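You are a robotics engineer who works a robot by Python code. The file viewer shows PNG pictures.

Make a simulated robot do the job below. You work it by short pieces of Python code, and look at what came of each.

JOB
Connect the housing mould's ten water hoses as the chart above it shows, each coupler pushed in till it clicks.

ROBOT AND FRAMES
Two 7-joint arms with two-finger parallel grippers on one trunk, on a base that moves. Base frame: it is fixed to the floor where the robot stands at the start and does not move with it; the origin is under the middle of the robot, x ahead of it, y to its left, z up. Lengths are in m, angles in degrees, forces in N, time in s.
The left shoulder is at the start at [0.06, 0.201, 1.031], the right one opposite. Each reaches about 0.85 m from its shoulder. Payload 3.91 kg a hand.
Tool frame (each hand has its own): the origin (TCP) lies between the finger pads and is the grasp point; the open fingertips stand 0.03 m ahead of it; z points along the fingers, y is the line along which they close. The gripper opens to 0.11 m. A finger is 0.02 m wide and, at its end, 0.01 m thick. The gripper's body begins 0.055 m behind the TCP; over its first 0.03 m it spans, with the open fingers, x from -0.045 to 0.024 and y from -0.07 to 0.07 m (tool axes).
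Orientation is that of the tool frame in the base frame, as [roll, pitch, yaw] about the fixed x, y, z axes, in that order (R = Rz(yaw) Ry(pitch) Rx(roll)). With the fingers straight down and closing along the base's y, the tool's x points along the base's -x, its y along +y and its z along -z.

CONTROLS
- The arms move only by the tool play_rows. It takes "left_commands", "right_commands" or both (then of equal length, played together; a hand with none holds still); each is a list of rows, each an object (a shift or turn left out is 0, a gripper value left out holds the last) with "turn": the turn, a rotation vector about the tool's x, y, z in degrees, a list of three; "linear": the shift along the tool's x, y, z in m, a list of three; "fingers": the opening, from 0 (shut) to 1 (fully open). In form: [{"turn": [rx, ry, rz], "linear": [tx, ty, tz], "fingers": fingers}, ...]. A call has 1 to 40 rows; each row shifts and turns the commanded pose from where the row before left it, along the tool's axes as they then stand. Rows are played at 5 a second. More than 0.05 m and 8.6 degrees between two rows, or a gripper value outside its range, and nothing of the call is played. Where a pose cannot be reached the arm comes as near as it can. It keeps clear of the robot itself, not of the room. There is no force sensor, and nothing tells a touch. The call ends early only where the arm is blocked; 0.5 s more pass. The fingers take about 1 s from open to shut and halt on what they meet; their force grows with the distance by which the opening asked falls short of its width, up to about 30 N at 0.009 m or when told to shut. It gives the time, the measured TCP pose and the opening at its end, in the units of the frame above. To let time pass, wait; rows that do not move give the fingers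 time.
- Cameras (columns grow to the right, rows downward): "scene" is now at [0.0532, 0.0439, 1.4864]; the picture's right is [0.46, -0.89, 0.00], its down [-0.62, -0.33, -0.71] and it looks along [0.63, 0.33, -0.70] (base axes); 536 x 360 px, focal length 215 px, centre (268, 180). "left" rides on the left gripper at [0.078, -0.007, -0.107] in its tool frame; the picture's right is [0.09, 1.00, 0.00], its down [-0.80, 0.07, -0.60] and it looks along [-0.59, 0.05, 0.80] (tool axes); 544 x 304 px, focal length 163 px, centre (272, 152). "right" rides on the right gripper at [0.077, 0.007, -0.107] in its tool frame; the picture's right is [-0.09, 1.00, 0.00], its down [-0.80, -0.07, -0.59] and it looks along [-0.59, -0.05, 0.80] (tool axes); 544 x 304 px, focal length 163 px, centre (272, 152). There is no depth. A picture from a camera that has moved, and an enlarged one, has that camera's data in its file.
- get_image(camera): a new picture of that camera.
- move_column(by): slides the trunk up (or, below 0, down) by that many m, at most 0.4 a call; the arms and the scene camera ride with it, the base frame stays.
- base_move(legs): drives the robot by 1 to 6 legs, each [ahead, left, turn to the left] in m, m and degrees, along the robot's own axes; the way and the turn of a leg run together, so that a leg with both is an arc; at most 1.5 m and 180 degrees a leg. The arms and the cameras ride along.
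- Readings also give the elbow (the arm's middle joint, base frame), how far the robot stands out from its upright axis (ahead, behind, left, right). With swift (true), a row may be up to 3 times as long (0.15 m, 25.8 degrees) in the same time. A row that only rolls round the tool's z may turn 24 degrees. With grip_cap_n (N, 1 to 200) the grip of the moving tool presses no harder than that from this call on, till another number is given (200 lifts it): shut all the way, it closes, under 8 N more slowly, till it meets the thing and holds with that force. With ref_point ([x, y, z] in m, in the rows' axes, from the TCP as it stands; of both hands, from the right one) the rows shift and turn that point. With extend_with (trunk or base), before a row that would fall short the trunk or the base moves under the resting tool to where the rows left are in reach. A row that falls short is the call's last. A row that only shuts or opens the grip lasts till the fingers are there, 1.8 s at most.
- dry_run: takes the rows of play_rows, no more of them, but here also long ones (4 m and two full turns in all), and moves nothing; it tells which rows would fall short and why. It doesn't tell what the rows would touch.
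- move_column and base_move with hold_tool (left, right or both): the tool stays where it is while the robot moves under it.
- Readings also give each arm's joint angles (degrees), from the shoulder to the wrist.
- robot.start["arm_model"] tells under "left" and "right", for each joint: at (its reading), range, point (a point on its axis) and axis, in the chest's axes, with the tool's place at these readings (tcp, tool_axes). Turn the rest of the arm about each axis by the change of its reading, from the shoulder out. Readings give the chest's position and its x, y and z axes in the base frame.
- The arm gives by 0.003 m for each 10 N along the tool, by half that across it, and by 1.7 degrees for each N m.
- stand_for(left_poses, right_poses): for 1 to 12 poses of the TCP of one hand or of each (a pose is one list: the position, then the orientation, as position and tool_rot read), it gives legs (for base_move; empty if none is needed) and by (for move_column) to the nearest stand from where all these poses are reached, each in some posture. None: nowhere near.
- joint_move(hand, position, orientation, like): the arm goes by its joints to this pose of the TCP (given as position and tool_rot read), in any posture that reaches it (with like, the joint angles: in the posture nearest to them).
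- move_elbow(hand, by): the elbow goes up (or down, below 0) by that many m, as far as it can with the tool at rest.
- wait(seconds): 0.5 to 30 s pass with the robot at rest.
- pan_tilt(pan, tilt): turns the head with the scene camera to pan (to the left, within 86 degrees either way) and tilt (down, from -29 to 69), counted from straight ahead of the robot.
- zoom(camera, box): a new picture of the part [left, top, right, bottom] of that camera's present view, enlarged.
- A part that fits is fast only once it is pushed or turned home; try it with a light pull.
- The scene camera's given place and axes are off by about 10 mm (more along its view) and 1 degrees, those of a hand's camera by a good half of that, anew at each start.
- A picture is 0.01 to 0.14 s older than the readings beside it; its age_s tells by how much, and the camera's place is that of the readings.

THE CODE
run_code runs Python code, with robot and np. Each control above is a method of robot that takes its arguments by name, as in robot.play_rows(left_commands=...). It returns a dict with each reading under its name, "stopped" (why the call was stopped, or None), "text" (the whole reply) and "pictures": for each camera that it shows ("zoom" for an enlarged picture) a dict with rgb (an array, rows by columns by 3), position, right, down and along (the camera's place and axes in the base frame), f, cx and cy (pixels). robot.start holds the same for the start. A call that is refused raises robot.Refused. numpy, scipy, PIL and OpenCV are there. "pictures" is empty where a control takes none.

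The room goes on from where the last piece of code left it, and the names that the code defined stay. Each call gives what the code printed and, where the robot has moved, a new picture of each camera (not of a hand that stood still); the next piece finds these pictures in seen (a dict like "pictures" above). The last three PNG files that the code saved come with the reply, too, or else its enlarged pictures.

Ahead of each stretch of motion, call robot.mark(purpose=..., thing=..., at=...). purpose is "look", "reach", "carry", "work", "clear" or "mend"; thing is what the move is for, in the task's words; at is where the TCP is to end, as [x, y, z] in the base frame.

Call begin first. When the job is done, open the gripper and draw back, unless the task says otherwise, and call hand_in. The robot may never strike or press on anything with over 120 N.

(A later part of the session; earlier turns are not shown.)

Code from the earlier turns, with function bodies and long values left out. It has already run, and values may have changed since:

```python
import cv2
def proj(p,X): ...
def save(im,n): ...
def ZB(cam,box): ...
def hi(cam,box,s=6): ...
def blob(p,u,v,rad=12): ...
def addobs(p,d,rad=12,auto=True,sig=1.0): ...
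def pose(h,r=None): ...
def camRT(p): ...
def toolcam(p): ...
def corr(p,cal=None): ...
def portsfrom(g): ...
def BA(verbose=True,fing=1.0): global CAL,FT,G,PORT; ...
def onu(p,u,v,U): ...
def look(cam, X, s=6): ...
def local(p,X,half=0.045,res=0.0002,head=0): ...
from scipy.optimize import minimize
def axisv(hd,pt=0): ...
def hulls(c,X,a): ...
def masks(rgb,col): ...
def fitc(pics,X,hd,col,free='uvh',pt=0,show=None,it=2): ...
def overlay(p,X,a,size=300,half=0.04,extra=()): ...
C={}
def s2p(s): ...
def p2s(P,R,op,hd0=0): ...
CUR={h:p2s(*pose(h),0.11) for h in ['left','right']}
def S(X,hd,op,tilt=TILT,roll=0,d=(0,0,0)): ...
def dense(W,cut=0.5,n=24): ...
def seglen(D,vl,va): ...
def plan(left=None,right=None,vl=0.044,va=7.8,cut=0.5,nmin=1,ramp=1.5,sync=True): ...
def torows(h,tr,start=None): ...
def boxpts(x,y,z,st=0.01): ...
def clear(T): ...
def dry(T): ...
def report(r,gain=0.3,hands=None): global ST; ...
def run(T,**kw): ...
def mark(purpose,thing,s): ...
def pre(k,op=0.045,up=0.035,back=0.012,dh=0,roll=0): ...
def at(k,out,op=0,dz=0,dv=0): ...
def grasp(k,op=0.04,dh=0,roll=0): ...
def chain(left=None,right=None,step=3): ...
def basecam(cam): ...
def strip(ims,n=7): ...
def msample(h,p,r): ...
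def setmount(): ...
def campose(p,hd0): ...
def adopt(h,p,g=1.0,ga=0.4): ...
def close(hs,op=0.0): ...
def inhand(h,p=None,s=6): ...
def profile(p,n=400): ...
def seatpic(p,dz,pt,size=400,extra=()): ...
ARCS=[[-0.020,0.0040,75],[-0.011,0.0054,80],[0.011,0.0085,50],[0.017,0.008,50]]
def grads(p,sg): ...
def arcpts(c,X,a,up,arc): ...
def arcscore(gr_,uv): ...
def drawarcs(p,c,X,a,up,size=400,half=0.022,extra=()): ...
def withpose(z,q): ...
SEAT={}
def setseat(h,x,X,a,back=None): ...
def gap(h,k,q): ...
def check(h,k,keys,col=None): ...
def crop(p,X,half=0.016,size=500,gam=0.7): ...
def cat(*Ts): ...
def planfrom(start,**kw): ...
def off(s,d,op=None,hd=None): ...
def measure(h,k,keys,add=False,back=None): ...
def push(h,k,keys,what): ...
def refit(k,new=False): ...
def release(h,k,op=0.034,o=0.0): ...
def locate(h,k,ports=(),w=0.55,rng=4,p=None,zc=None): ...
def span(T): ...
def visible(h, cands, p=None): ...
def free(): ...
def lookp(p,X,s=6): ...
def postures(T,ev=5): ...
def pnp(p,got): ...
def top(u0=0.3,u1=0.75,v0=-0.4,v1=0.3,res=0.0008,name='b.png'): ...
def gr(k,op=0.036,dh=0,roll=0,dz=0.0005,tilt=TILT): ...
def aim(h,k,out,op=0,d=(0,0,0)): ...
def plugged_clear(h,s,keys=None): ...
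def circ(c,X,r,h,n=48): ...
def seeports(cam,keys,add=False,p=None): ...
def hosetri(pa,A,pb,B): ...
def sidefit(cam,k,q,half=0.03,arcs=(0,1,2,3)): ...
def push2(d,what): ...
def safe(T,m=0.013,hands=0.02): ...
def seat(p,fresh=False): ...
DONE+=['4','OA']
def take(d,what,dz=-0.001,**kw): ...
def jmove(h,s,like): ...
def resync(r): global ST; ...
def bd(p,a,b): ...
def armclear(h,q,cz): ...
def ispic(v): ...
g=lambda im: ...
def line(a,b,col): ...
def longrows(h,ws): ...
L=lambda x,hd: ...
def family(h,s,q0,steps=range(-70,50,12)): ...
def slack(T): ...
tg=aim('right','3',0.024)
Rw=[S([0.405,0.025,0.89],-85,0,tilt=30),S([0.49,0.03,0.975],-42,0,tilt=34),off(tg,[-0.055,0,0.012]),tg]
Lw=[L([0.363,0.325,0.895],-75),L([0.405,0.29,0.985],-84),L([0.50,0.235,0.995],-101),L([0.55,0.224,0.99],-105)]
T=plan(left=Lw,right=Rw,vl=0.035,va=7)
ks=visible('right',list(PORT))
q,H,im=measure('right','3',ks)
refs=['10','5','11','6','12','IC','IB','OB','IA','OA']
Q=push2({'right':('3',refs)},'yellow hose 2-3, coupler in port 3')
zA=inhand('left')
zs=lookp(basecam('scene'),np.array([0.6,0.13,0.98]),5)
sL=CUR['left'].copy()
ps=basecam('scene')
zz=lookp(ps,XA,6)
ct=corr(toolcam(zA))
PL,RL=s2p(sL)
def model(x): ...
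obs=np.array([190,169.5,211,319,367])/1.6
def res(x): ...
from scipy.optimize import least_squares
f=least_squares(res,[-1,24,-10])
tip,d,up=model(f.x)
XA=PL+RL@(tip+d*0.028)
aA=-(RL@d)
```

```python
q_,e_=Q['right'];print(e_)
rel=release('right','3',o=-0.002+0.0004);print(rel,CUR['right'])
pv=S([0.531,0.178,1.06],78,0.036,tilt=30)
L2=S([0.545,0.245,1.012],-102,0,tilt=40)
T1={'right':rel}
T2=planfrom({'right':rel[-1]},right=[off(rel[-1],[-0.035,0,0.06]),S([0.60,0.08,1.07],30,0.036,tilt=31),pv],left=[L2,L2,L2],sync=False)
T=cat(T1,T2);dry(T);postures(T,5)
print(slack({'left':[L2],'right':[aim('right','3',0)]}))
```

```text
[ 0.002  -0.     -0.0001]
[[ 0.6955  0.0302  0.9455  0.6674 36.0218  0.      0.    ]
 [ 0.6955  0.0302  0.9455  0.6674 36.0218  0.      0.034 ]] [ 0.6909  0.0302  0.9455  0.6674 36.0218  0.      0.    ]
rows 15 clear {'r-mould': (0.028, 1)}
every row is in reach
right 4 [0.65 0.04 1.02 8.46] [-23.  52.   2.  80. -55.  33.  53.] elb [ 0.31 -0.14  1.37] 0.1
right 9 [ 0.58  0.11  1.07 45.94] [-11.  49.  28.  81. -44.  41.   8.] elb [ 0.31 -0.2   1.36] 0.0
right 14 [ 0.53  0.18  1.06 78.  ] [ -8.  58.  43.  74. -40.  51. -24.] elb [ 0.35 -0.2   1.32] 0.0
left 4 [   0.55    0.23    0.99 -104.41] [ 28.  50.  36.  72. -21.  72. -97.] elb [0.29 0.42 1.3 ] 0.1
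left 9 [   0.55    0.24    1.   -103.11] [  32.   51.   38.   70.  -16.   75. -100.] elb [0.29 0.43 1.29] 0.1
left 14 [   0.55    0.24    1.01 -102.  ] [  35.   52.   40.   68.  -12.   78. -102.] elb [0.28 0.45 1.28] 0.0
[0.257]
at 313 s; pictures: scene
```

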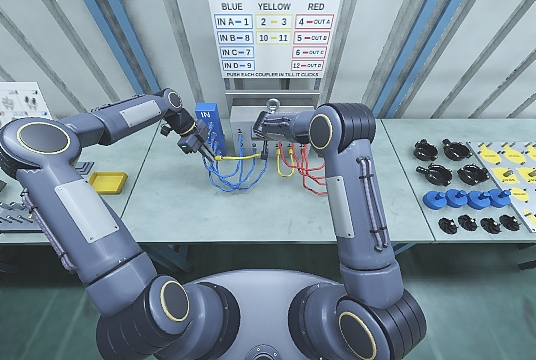

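```python
mark('clear','yellow hose 2-3, coupler in port 3',off(rel[-1],[-0.035,0,0.06]))
n1=5
r=run({h:t[:n1] for h,t in T.items()}) if False else None
mark('reach','yellow hose 2-3, coupler for port 2',pv)
safe(T);r=run(T)
pl_=basecam('left');pr_=basecam('right');ps=basecam('scene')
XA=L2[:3]+axisv(-102)*0.03
zA=inhand('left',pl_);zR=lookp(pr_,XA,6);zz=lookp(ps,XA,6)
save(np.vstack([cv2.resize(g(i['rgb']),None,fx=1.6,fy=1.6,interpolation=cv2.INTER_CUBIC) for i in (zA,zR)]),'a.png')
save(cv2.resize(g(zz['rgb']),None,fx=2,fy=2,interpolation=cv2.INTER_CUBIC),'b.png')
```

```text
rows 15 clear {'r-mould': (0.028, 1)}
every row is in reach
right at [0.531 0.178 1.06 ] [78. 30.  0.] err mm [1.5 0.2 1.6] deg [ 0.2 -0.1  0. ] open 0.0356 q [-8.5, 57.9, 41.3, 73.5, -38.1, 51.5, -25.9]
left at [0.545 0.245 1.012] [-102.   40.    0.] err mm [-0.2 -0.4 -0.2] deg [ 0.3 -0.2 -0.2] open 0.0079 q [34.4, 52.1, 39.8, 68.0, -12.4, 77.8, -101.3]
t 317.1 chest [0.0025 0.0314 1.1371] stopped None
at 320 s; pictures: scene, right, left, a.png, b.png
```

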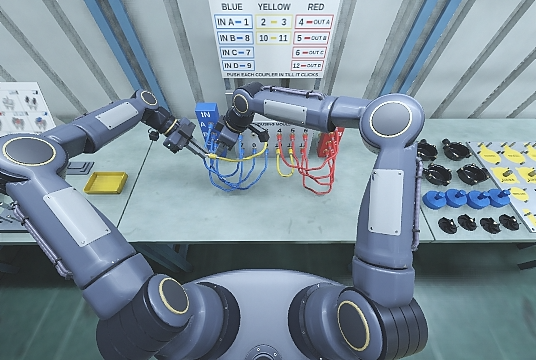

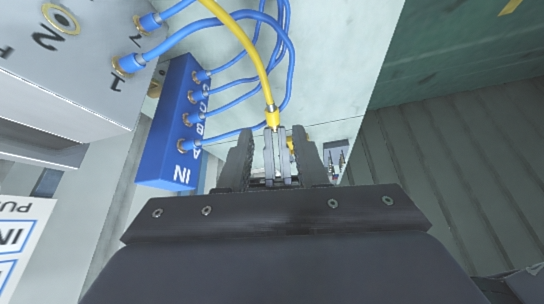

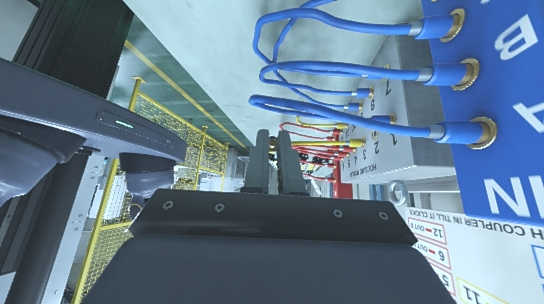

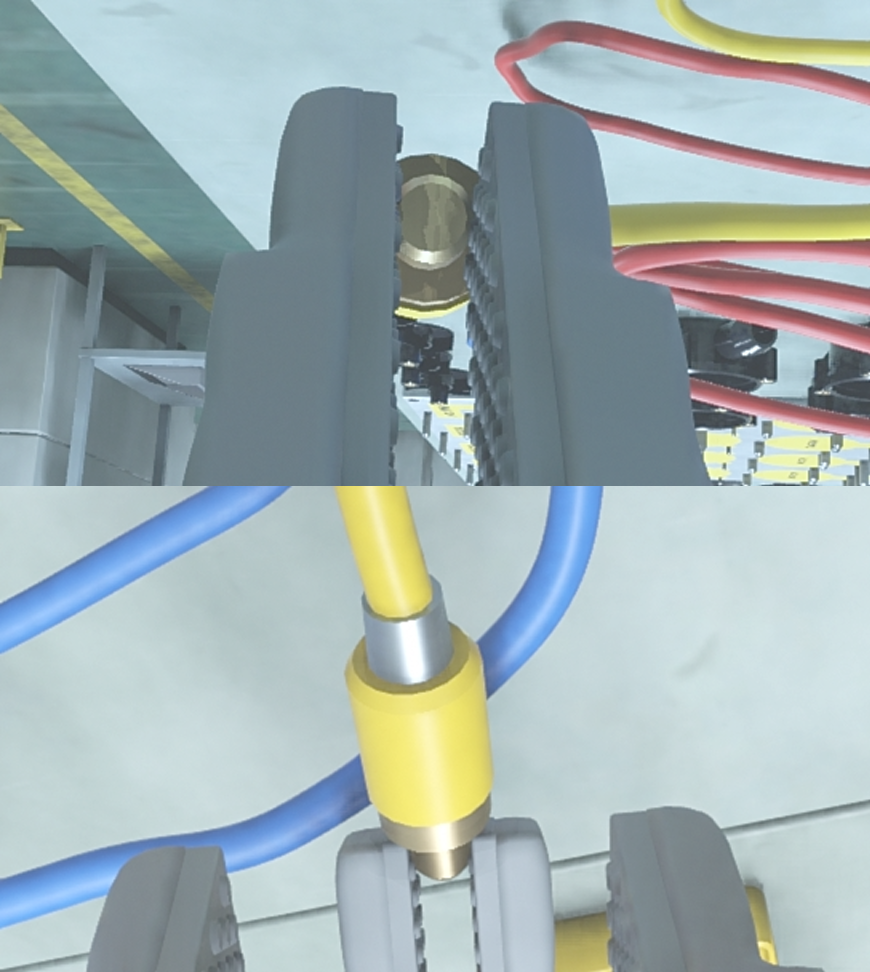

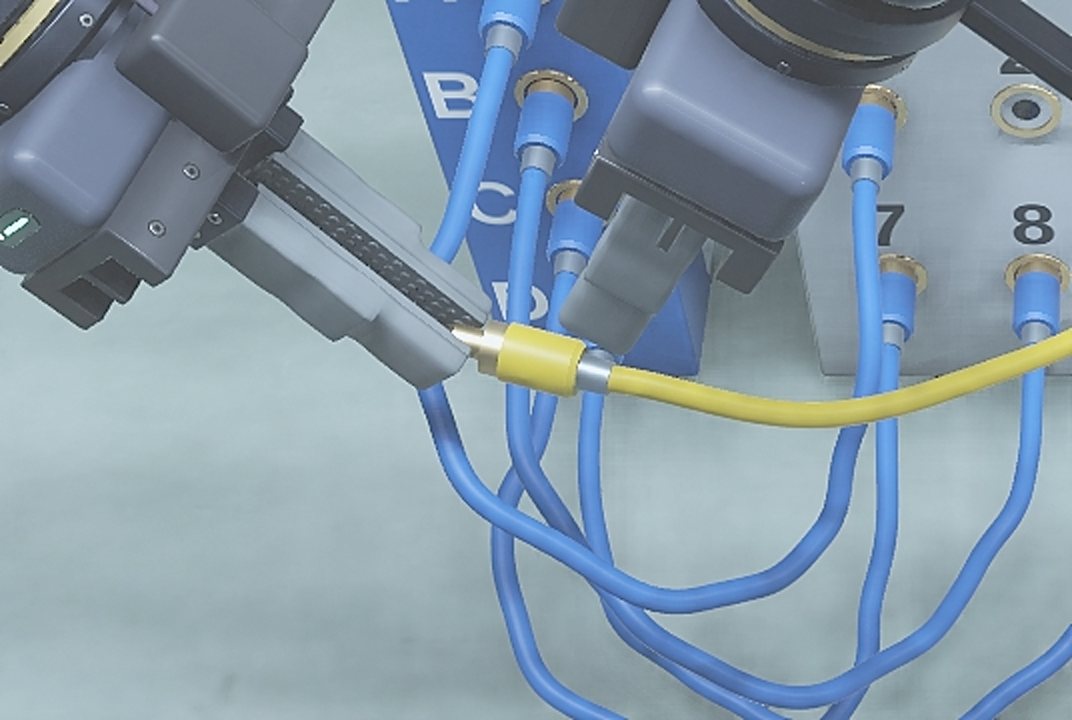

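```python
def camat(p,h):
    c=corr(toolcam(p));P,R=s2p(CUR[h]);c=dict(c);c['position']=P+R@c['position']
    for k in('right','down','along'):c[k]=R@c[k]
    return c
adopt('right',pr_,0.5,0.3);adopt('left',pl_,0.5,0.3)
cL=camat(zA,'left');cR=camat(zR,'right');gR=grads(zR,1.3)
def pose_(x):return np.array(x[:3])/1000,axisv(x[3],x[4])
def cost(x):
    X,a=pose_(x)
    e=np.r_[proj(cL,X+a*0.017)-np.array([435,232])/1.6,proj(cL,X+a*0.028)-np.array([433,220])/1.6]
    return -sum(arcscore(gR,arcpts(cR,X,a,cR['position']-X,arc)) for arc in ARCS)+0.05*(e**2).sum()
def res(x):
    X,a=pose_(x);up=cR['position']-X;up-=a*(up@a);up/=np.linalg.norm(up)
    pts=np.array([X-a*0.02+up*0.0055,X-a*0.011+up*0.0055,X+a*0.011+up*0.0085,X+a*0.017+up*0.008])
    o=np.array([[402,132],[412,198],[431,338],[436,364]])/1.6
    return np.r_[(proj(cR,pts)-o).ravel(),proj(cL,X+a*0.017)-np.array([435,232])/1.6,proj(cL,X+a*0.028)-np.array([433,220])/1.6]
f=least_squares(res,np.r_[XA*1000,78,9]);print(f.x.round(1),f.fun.round(1))
s_=minimize(cost,f.x,method='Nelder-Mead',options=dict(initial_simplex=np.vstack([f.x,f.x+np.diag([.5,.5,.5,1,1])]),xatol=0.02,fatol=1e-3));print(s_.x.round(1),s_.fun)
X,a=pose_(s_.x)
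save(np.hstack([drawarcs(zR,cR,X,a,cR['position']-X,500,0.03),overlay(zz,X,a,500,0.04)]),'a.png')
PL,RL=s2p(CUR['left']);print('tip in left tool',(RL.T@(X+a*0.028-PL)*1000).round(1),'collar',(RL.T@(X+a*0.017-PL)*1000).round(1))
print(ARCS)
```

```text
right adopt [1.4 0.4 1.8] [ 0.28 -0.06  0.04]
left adopt [ 0.7 -1.4  0.7] [ 0.12 -0.09 -0.09]
[ 540.3  214.1 1009.6   79.9   11.1] [-0.1  2.2 -0.7 -2.3  1.1 -0.7  0.7  0.5 -1.4 -0.7  2.   0.8]
[ 540.1  214.4 1009.9   79.7   10.5] -12.009501570655642
tip in left tool [-2.7  0.3 24.3] collar [-9.7  0.6 32.8]
[[-0.02, 0.004, 75], [-0.011, 0.0054, 80], [0.011, 0.0085, 50], [0.017, 0.008, 50]]
at 320 s; pictures: a.png
```

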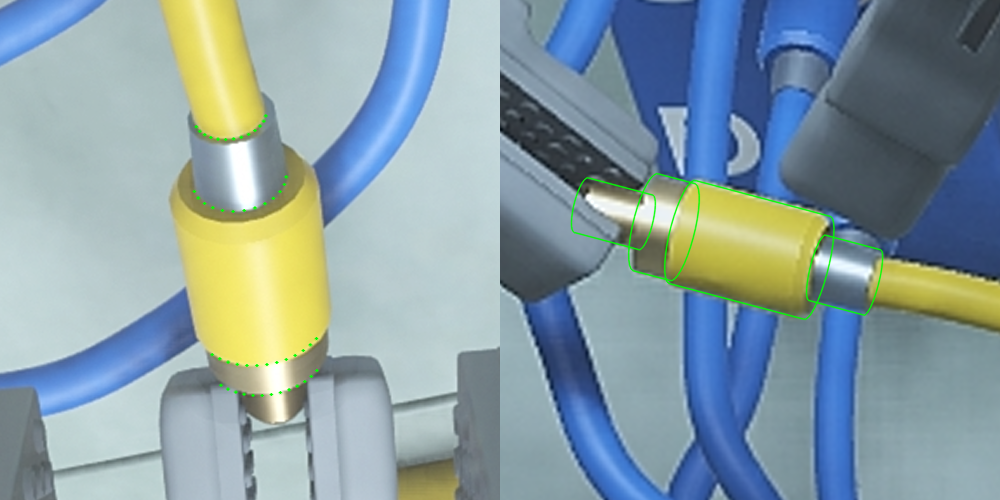

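```python
C['yA']=('yellow',X.copy(),float(s_.x[3]));tl=32+float(s_.x[4])-1
T=plan(right=[gr('yA',dz=-0.001,tilt=tl)],nmin=3);dry(T)
print(take({'right':'yA'},'yellow hose 2-3, coupler for port 2',dz=-0.001,right=dict(tilt=tl)))
print(SEAT['right'])
zz=lookp(basecam('scene'),X,6);save(crop(zz,X,0.05,600),'b.png')
```

```text
rows 3 clear {}
every row is in reach
right at [0.5401 0.2144 1.0089] [79.7 41.5  0. ] err mm [ 0.8 -0.8  0.1] deg [ 0.  -0.1  0.1] open 0.0153 q [-3.7, 66.4, 43.8, 76.4, -40.3, 35.7, -30.2]
t 324.7 chest [0.002  0.0311 1.1347] stopped None
right seat [0.51 1.94 0.08 0.41]
True
(array([0.0008, 0.0001, 0.0244]), array([-0.8655,  0.0071,  0.5009]), np.float64(1.9420273152684993))
at 325 s; pictures: scene, right, seat.png, b.png
```

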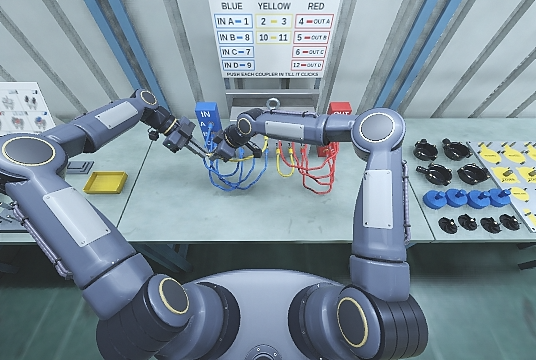

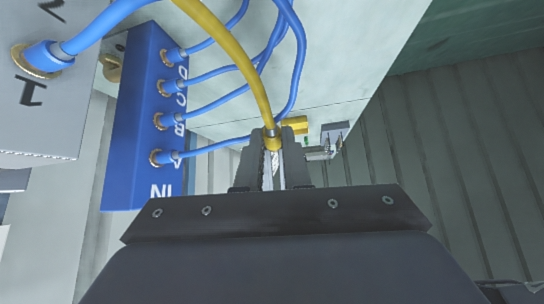

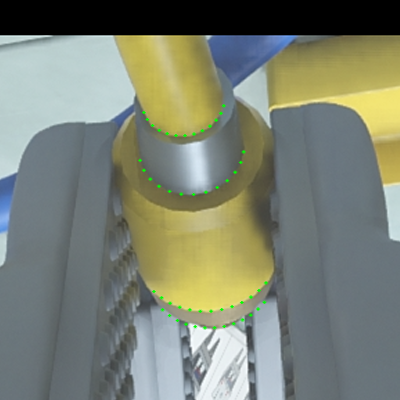

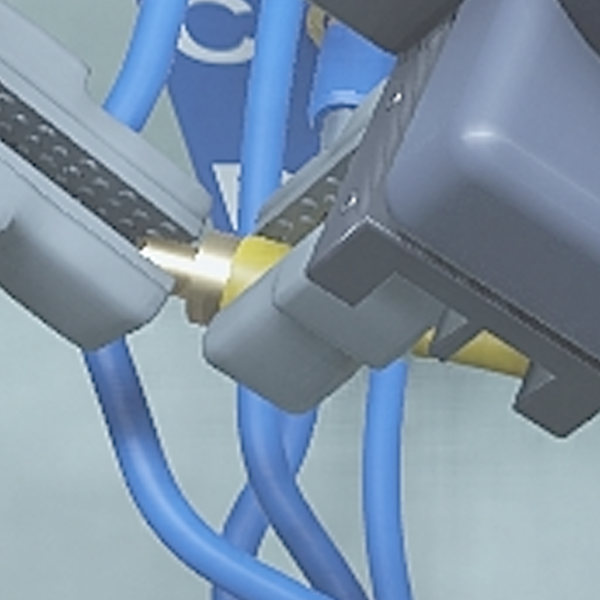

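```python
tg=aim('right','2',0.024)
s0=CUR['left'].copy();o1=off(s0,0,op=0.03)
Lend=S([0.53,0.33,1.06],-72,0.036,tilt=32)
T1={'left':np.array([o1])}
T2=planfrom({'left':o1},left=[off(o1,[0.004,0.035,0.02]),Lend,Lend,Lend],right=[S([0.555,0.175,1.01],62,0,tilt=38),S([0.595,0.112,0.992],26,0,tilt=32),off(tg,[-0.035,0.001,0.008],hd=3),tg],vl=0.03,va=6.5,sync=False)
T=cat(T1,T2);safe(T);postures(T,6)
mark('carry','yellow hose 2-3, coupler for port 2',tg)
r=run(T)
ks=[k for k in visible('right',list(PORT))];print(ks)
q,H,im=measure('right','2',ks);save(im,'a.png')
```

```text
rows 16 clear {'r-mould': (0.044, 15)}
every row is in reach
right 5 [ 0.56  0.16  1.01 53.85] [-14.  55.  22.  85. -44.  24.   3.] elb [ 0.33 -0.17  1.34] 0.0
right 11 [ 0.61  0.1   0.98 17.15] [-32.  57.  -5.  80. -42.  27.  43.] elb [ 0.3  -0.09  1.36] 0.0
right 15 [0.67 0.08 0.95 0.67] [-31.  69. -10.  63. -38.  36.  51.] elb [ 0.33 -0.06  1.31] 0.0
left 5 [  0.55   0.29   1.04 -96.37] [  38.   48.   40.   67.  -11.   80. -100.] elb [0.26 0.45 1.29] 0.2
left 11 [  0.54   0.32   1.05 -80.56] [ 42.  39.  38.  76.  -8.  69. -90.] elb [0.22 0.46 1.33] 0.2
left 15 [  0.53   0.33   1.06 -72.  ] [ 44.  34.  36.  81.  -8.  64. -84.] elb [0.2  0.45 1.35] 0.0
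right at [0.6692 0.0836 0.9455] [ 0.7 30.1  0. ] err mm [-0.7  1.2 -0.1] deg [ 0.1 -0.2  0. ] open 0.0153 q [-30.5, 68.3, -8.9, 62.9, -38.6, 35.7, 51.8]
left at [0.53 0.33 1.06] [-72.  32.   0.] err mm [ 0.3 -0.9 -0.5] deg [ 0.3  0.1 -0.1] open 0.0355 q [43.7, 33.2, 36.1, 81.3, -7.1, 63.9, -84.2]
t 329.7 chest [0.0017 0.0324 1.1353] stopped None
['7', '8', '9', '4', '10', '5', '11', '6', '12', 'ID', 'OD', 'IC', 'OC', 'IB', 'OB', 'IA']
7 [ 1.4 -4.1] 3.8; 8 [0.7 0.1] 3.1; 9 [0.9 0.3] 4.1; 4 [1.3 0.2] 4.4; 10 [1.2 0.4] 4.2; 5 [1.7 0.2] 4.1; 11 [1.5 0.6] 2.7; 6 [2.2 0.3] 4.0; 12 [1.9 0.6] 3.0; ID [ 0.6 -0.3] 4.4; OD [3.3 0.8] 3.5; IC [ 0.7 -0.3] 4.7; OC [3.5 0.4] 3.4; IB [ 0.7 -0.2] 4.8; OB [3.9 0.1] 4.4; IA [ 0.7 -0.2] 4.5; 
pnp right [ 0.  -0.1 -0.6] [-0.05 -0.23  0.08] res 12.4
drop 7
pnp right [ 0.1 -0.1 -0.6] [-0.02 -0.23  0.08] res 0.4
seat [0.41 2.24 0.08 0.04]
right adopt [-0.4 -0.6 -0.8] [-0.07 -0.04 -0.03]
right 2 sleeve vs home mm (in,left,up) [-24.5  -0.6  -0.9] ang [-0.1 -2.  -0. ]
at 330 s; pictures: scene, right, left, a.png
```

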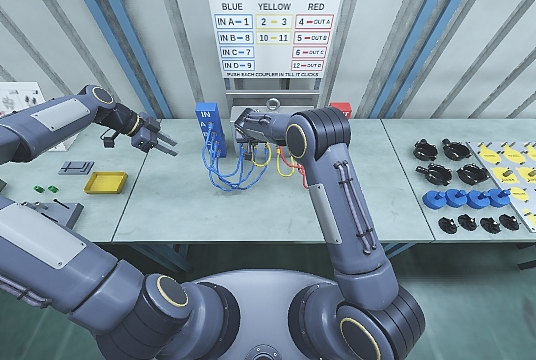

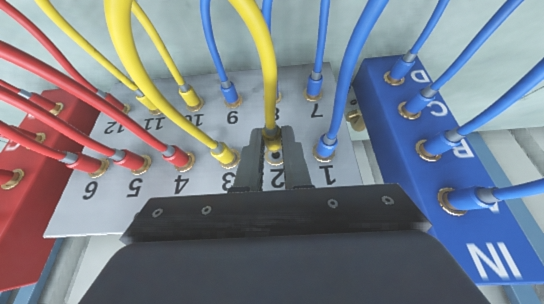

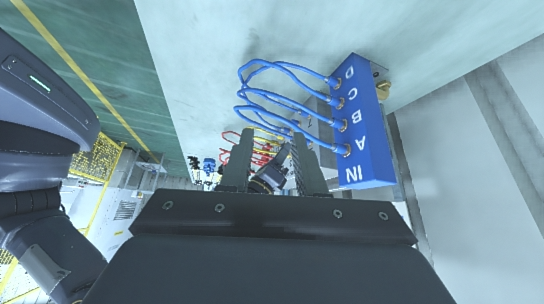

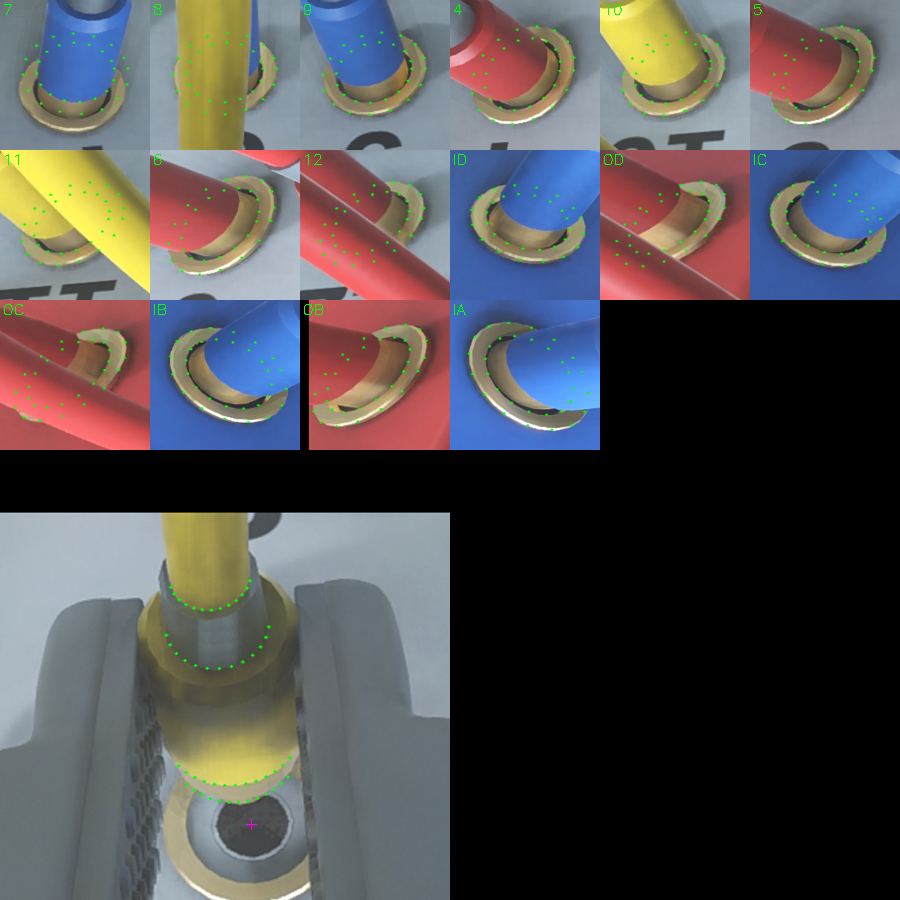

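```python
refs=['9','4','10','5','6','ID','IC','IB','IA']
Q=push2({'right':('2',refs)},'yellow hose 2-3, coupler in port 2')
save(sidefit('right','3',Q['right'][0]),'b.png')
```

```text
right at [0.6903 0.0839 0.9456] [ 0.7 29.8  0. ] err mm [ 2.9  1.1 -0.8] deg [-0.3  0.2  0. ] open 0.0153 q [-28.3, 71.4, -7.1, 55.3, -37.2, 39.1, 47.6]
t 332.1 chest [0.0032 0.0322 1.1371] stopped None
9 [-0.1  0.8] 4.1; 4 [0.4 0.5] 4.3; 10 [0.2 0.8] 4.1; 5 [0.9 0.5] 4.0; 6 [1.2 0.5] 3.8; ID [-1.   0.5] 4.3; IC [-1.1  0.4] 4.8; IB [-1.2  0.2] 4.9; IA [-1.3  0. ] 4.5; 
pnp right [ 0.4 -0.4 -1. ] [-0.03 -0.05  0.06] res 0.4
seat [ 0.73  4.14 -0.   -0.03]
right 2 sleeve vs home mm (in,left,up) [ 0.   0.1 -0.2] ang [-0.1 -2.   0.1]
3 out,pitch,yaw [ 1.3 -1.1  4.6] score 11.8
at 332 s; pictures: scene, right, a.png, b.png
```

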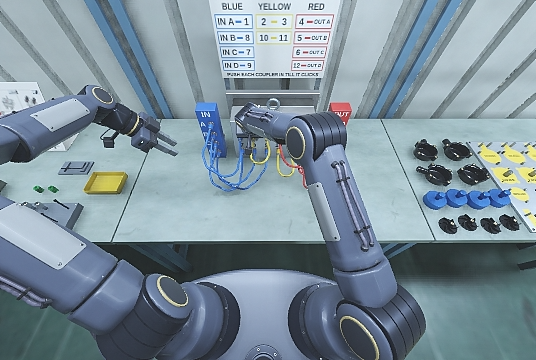

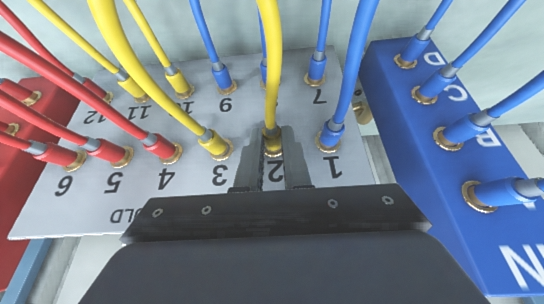

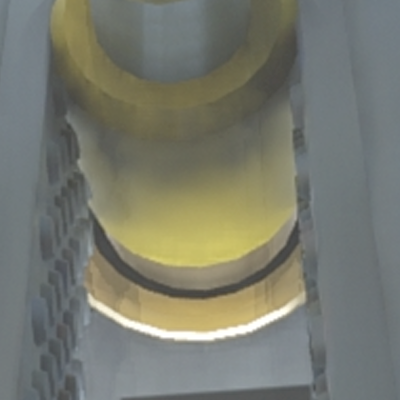

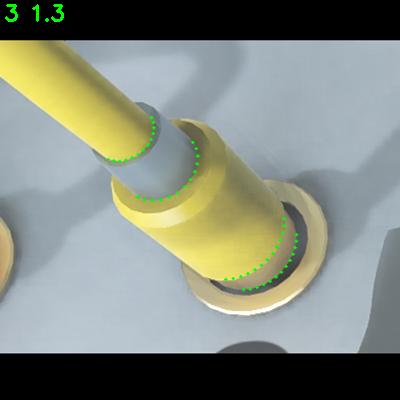

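```python
DONE.append('2') if isinstance(DONE,list) else DONE.add('2')
q_=Q['right'][0]
ims=[sidefit('right',k,q_) for k in ['3','4','1','5','6','7','9','10','IA','IB','IC','ID']]
save(np.vstack([np.hstack([cv2.resize(i,(330,330),interpolation=cv2.INTER_AREA) for i in ims[j:j+4]]) for j in (0,4,8)]),'b.png')
```

```text
3 out,pitch,yaw [ 1.3 -1.1  4.6] score 11.6
4 out,pitch,yaw [-0.7  1.5  0.9] score 12.2
1 out,pitch,yaw [-1.6  2.5 -0.3] score 11.2
5 out,pitch,yaw [-0.2 -0.1 -0.2] score 11.6
6 out,pitch,yaw [-0.4  0.7 -1.1] score 10.0
7 out,pitch,yaw [-0.4  1.   0.1] score 11.4
9 out,pitch,yaw [-0.4  1.2  0.3] score 12.1
10 out,pitch,yaw [ 0.6  0.3 -3.9] score 11.5
IA out,pitch,yaw [-0.5  1.1 -1.5] score 10.8
IB out,pitch,yaw [-0.7  2.8 -2.7] score 12.0
IC out,pitch,yaw [-0.2  0.4 -0.2] score 11.2
ID out,pitch,yaw [-0.2  1.  -0.3] score 10.3
at 332 s; pictures: b.png
```

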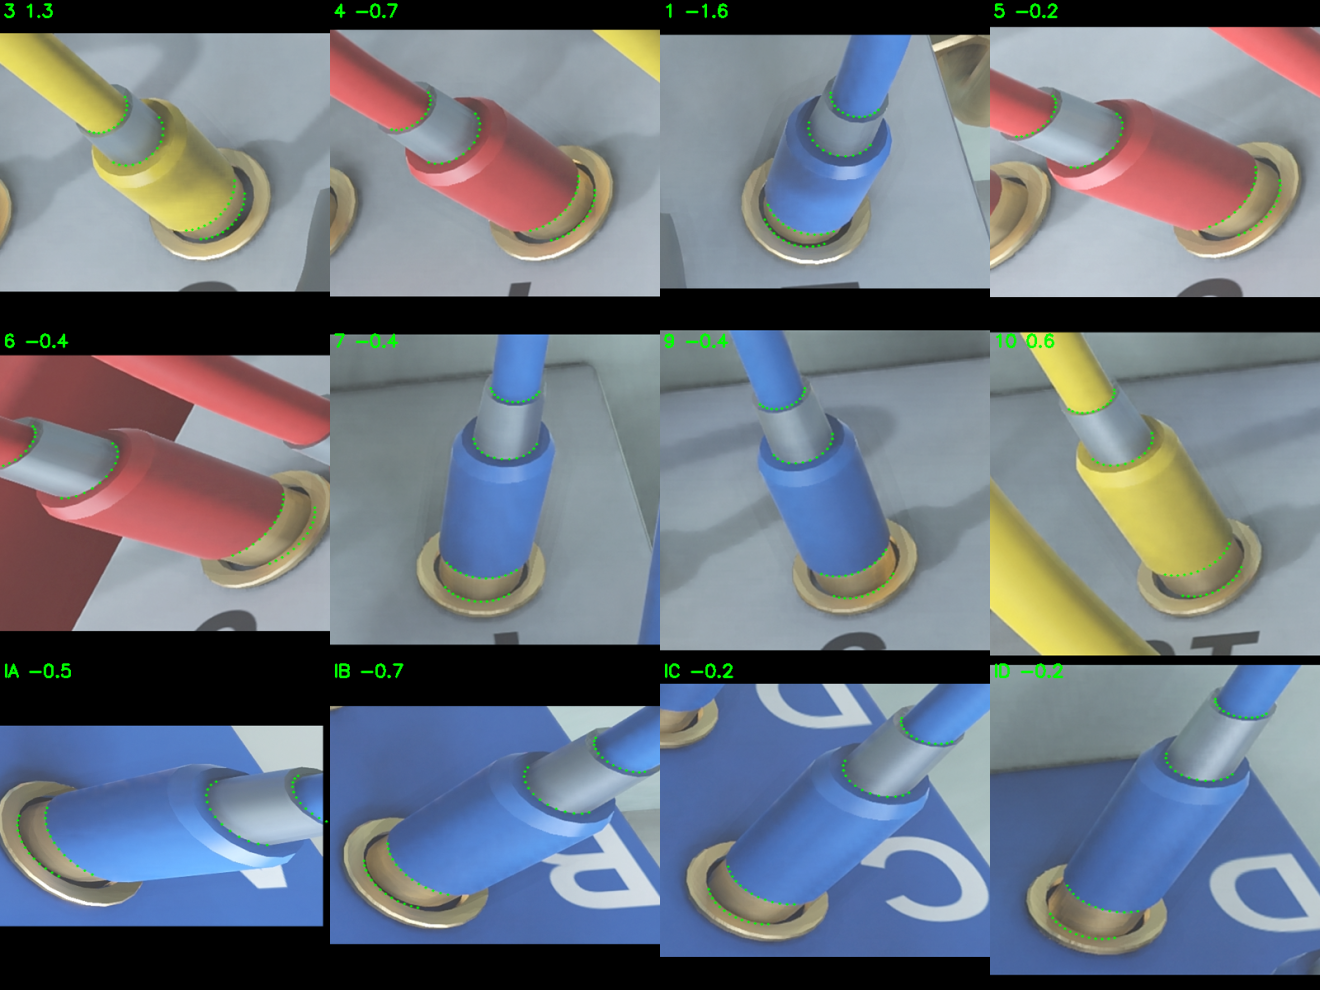

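```python
rel=release('right','2',o=0.0004,op=0.032)
Rend=S([0.54,-0.10,1.14],32,0.04,tilt=30)
T=cat({'right':rel},planfrom({'right':rel[-1]},right=[off(rel[-1],[-0.035,0,0.065]),Rend]))
safe(T);mark('clear','yellow hose 2-3, coupler in port 2',Rend);r=run(T)
ps=basecam('scene');zs=lookp(ps,np.array([0.66,0.0,0.93]),3)
save(cv2.resize(zs['rgb'],None,fx=2.4,fy=2.4,interpolation=cv2.INTER_CUBIC),'a.png')
print(visible('right',list(PORT)),visible('left',list(PORT)))
```

```text
rows 11 clear {'r-mould': (0.022, 1)}
every row is in reach
right at [ 0.54 -0.1   1.14] [32. 30.  0.] err mm [0.4 0.2 1.7] deg [-0.2 -0.1 -0.1] open 0.0393 q [0.3, 19.1, 15.7, 96.6, -20.3, 42.4, -10.7]
t 335.0 chest [0.0012 0.0296 1.1361] stopped None
['7', '2', '8', '3', '9', '4', '10', '5', '11', '6', '12', 'ID', 'OD', 'IC', 'OC', 'IB', 'OB', 'IA', 'OA'] ['7', 'ID', 'IC', 'IB', 'IA']
at 335 s; pictures: scene, right, a.png
```

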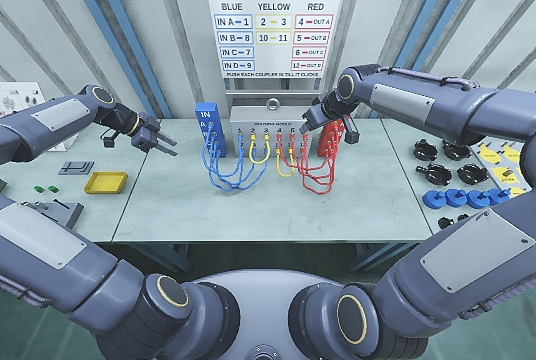

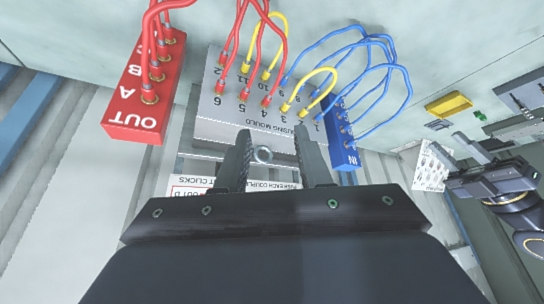

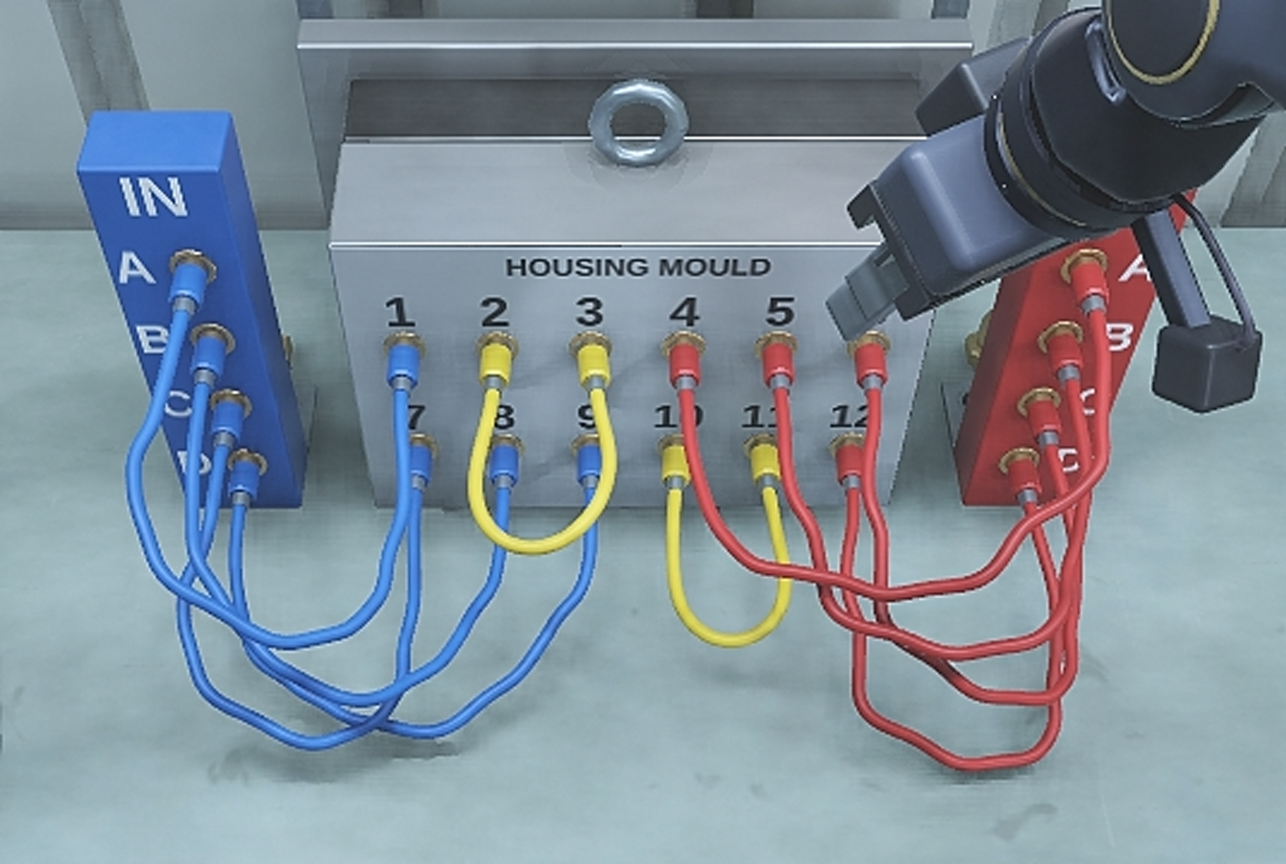

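```python
p=basecam('right');g_,ii=seeports('right',['2','3','4','5','6','10','12','OA','OB','IA','IB','IC'],add=False,p=p);q=pnp(p,g_)
keys=['1','2','3','4','5','6','7','8','9','10','11','12','OA','OB','OC','OD','IA','IB','IC','ID']
ims=[sidefit('right',k,q) for k in keys]
save(np.vstack([np.hstack([cv2.resize(i,(280,280),interpolation=cv2.INTER_AREA)[::-1,::-1] for i in ims[j:j+5]]) for j in (0,5,10,15)]).copy(),'a.png')
z=lookp(q,(PORT['3']+PORT['9'])/2-[0.015,0.01,0],5);save(cv2.resize(g(z['rgb']),None,fx=2.4,fy=2.4,interpolation=cv2.INTER_CUBIC)[::-1,::-1].copy(),'b.png')
zc=ZB('scene',[210,0,340,86]);save(cv2.resize(zc['rgb'],None,fx=1.5,fy=1.5,interpolation=cv2.INTER_CUBIC),'c.png')
```

```text
2 [0.5 0.7] 4.1; 3 [0.5 0.9] 4.1; 4 [0.4 1. ] 4.2; 5 [0.5 1.2] 4.3; 6 [0.6 1.3] 4.3; 10 [0.5 0.9] 4.1; 12 [0.6 1.2] 3.8; OA [1.  1.5] 4.9; OB [0.8 1.6] 4.4; IA [0.4 0.8] 4.6; IB [-1.4  2.4] 4.8; IC [0.6 0.6] 4.6; 
pnp right [-0.3 -0.8 -0.6] [ 0.02 -0.03  0.03] res 2.6
drop IB
pnp right [-0.1 -0.7 -0.5] [ 0.02 -0.07  0.07] res 0.5
1 out,pitch,yaw [-1.5  3.5 -2.5] score 12.4
2 out,pitch,yaw [-0.1  0.7 -2.7] score 13.1
3 out,pitch,yaw [0.2 0.3 3.8] score 13.0
4 out,pitch,yaw [-0.2  1.2  0.1] score 13.4
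5 out,pitch,yaw [-0.2 -0.1 -0.1] score 13.3
6 out,pitch,yaw [-0.5  1.  -1.6] score 13.6
7 out,pitch,yaw [-1.   3.4 -2.1] score 12.2
8 out,pitch,yaw [ 1.4 -2.7 -0.4] score 9.5
9 out,pitch,yaw [-0.9  3.2 -1. ] score 13.2
10 out,pitch,yaw [-0.3  2.8 -3.8] score 13.6
11 out,pitch,yaw [ 0.5 -0.7  1.5] score 13.1
12 out,pitch,yaw [ 0.   1.7 -1.5] score 13.2
OA out,pitch,yaw [-1.   3.1  0.5] score 13.2
OB out,pitch,yaw [-0.7  1.2  0.1] score 12.5
OC out,pitch,yaw [-0.5  2.   1.8] score 12.7
OD out,pitch,yaw [ 0.2 -0.   1.5] score 12.8
IA out,pitch,yaw [-1.5  3.1 -5.6] score 12.4
IB out,pitch,yaw [-1.8  6.2 -7.8] score 12.6
IC out,pitch,yaw [-2.7  6.  -8.8] score 13.4
ID out,pitch,yaw [-0.9  3.7 -4.1] score 11.6
at 335 s; pictures: a.png, b.png, c.png
```

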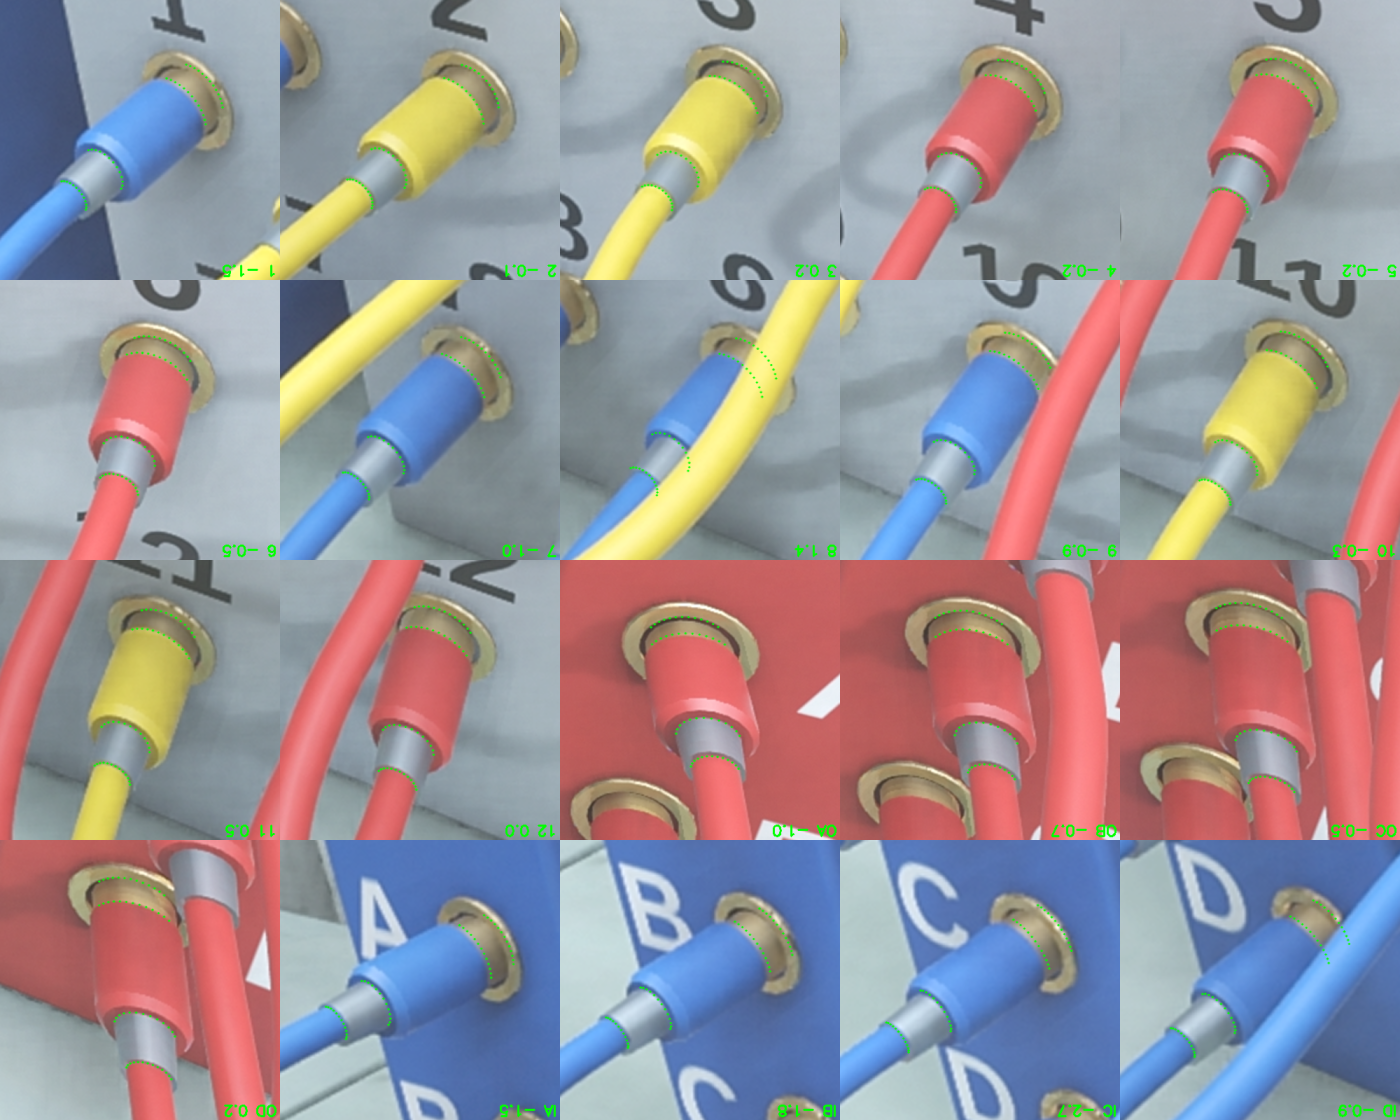

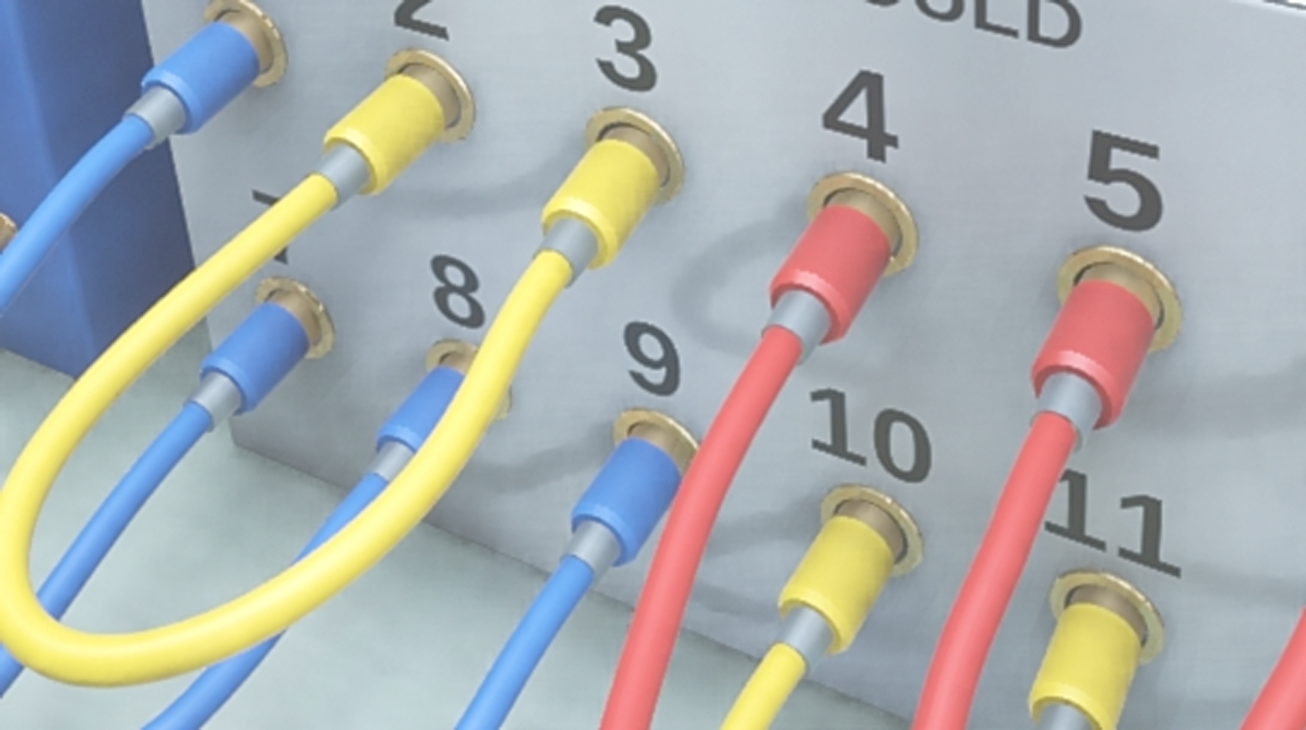

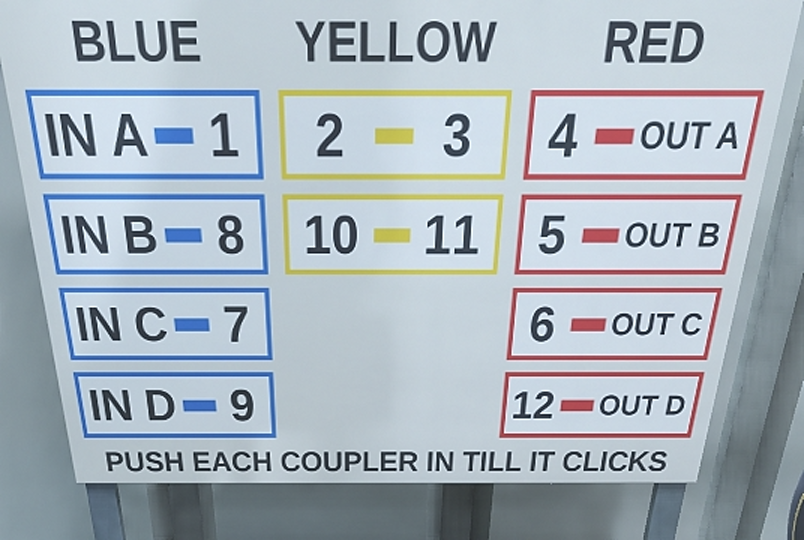

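```python
ps=basecam('scene')
ims=[sidefit('scene',k,ps) for k in ['7','8','9']];save(np.hstack(ims),'a.png')
z1=ZB('right',[270,10,425,160]);z2=ZB('right',[130,0,310,110])
save(cv2.resize(g(z1['rgb']),None,fx=2.6,fy=2.6,interpolation=cv2.INTER_CUBIC)[::-1,::-1].copy(),'b.png')
z2=ZB('scene',[268,124,345,198]);save(cv2.resize(g(z2['rgb']),None,fx=2.2,fy=2.2,interpolation=cv2.INTER_CUBIC),'c.png')
```

```text
7 out,pitch,yaw [-2.8  5.4  0.6] score 11.7
8 out,pitch,yaw [ 6.7 -9.4  0.9] score 12.8
9 out,pitch,yaw [-1.   1.4 -0.3] score 13.6
at 335 s; pictures: a.png, b.png, c.png
```

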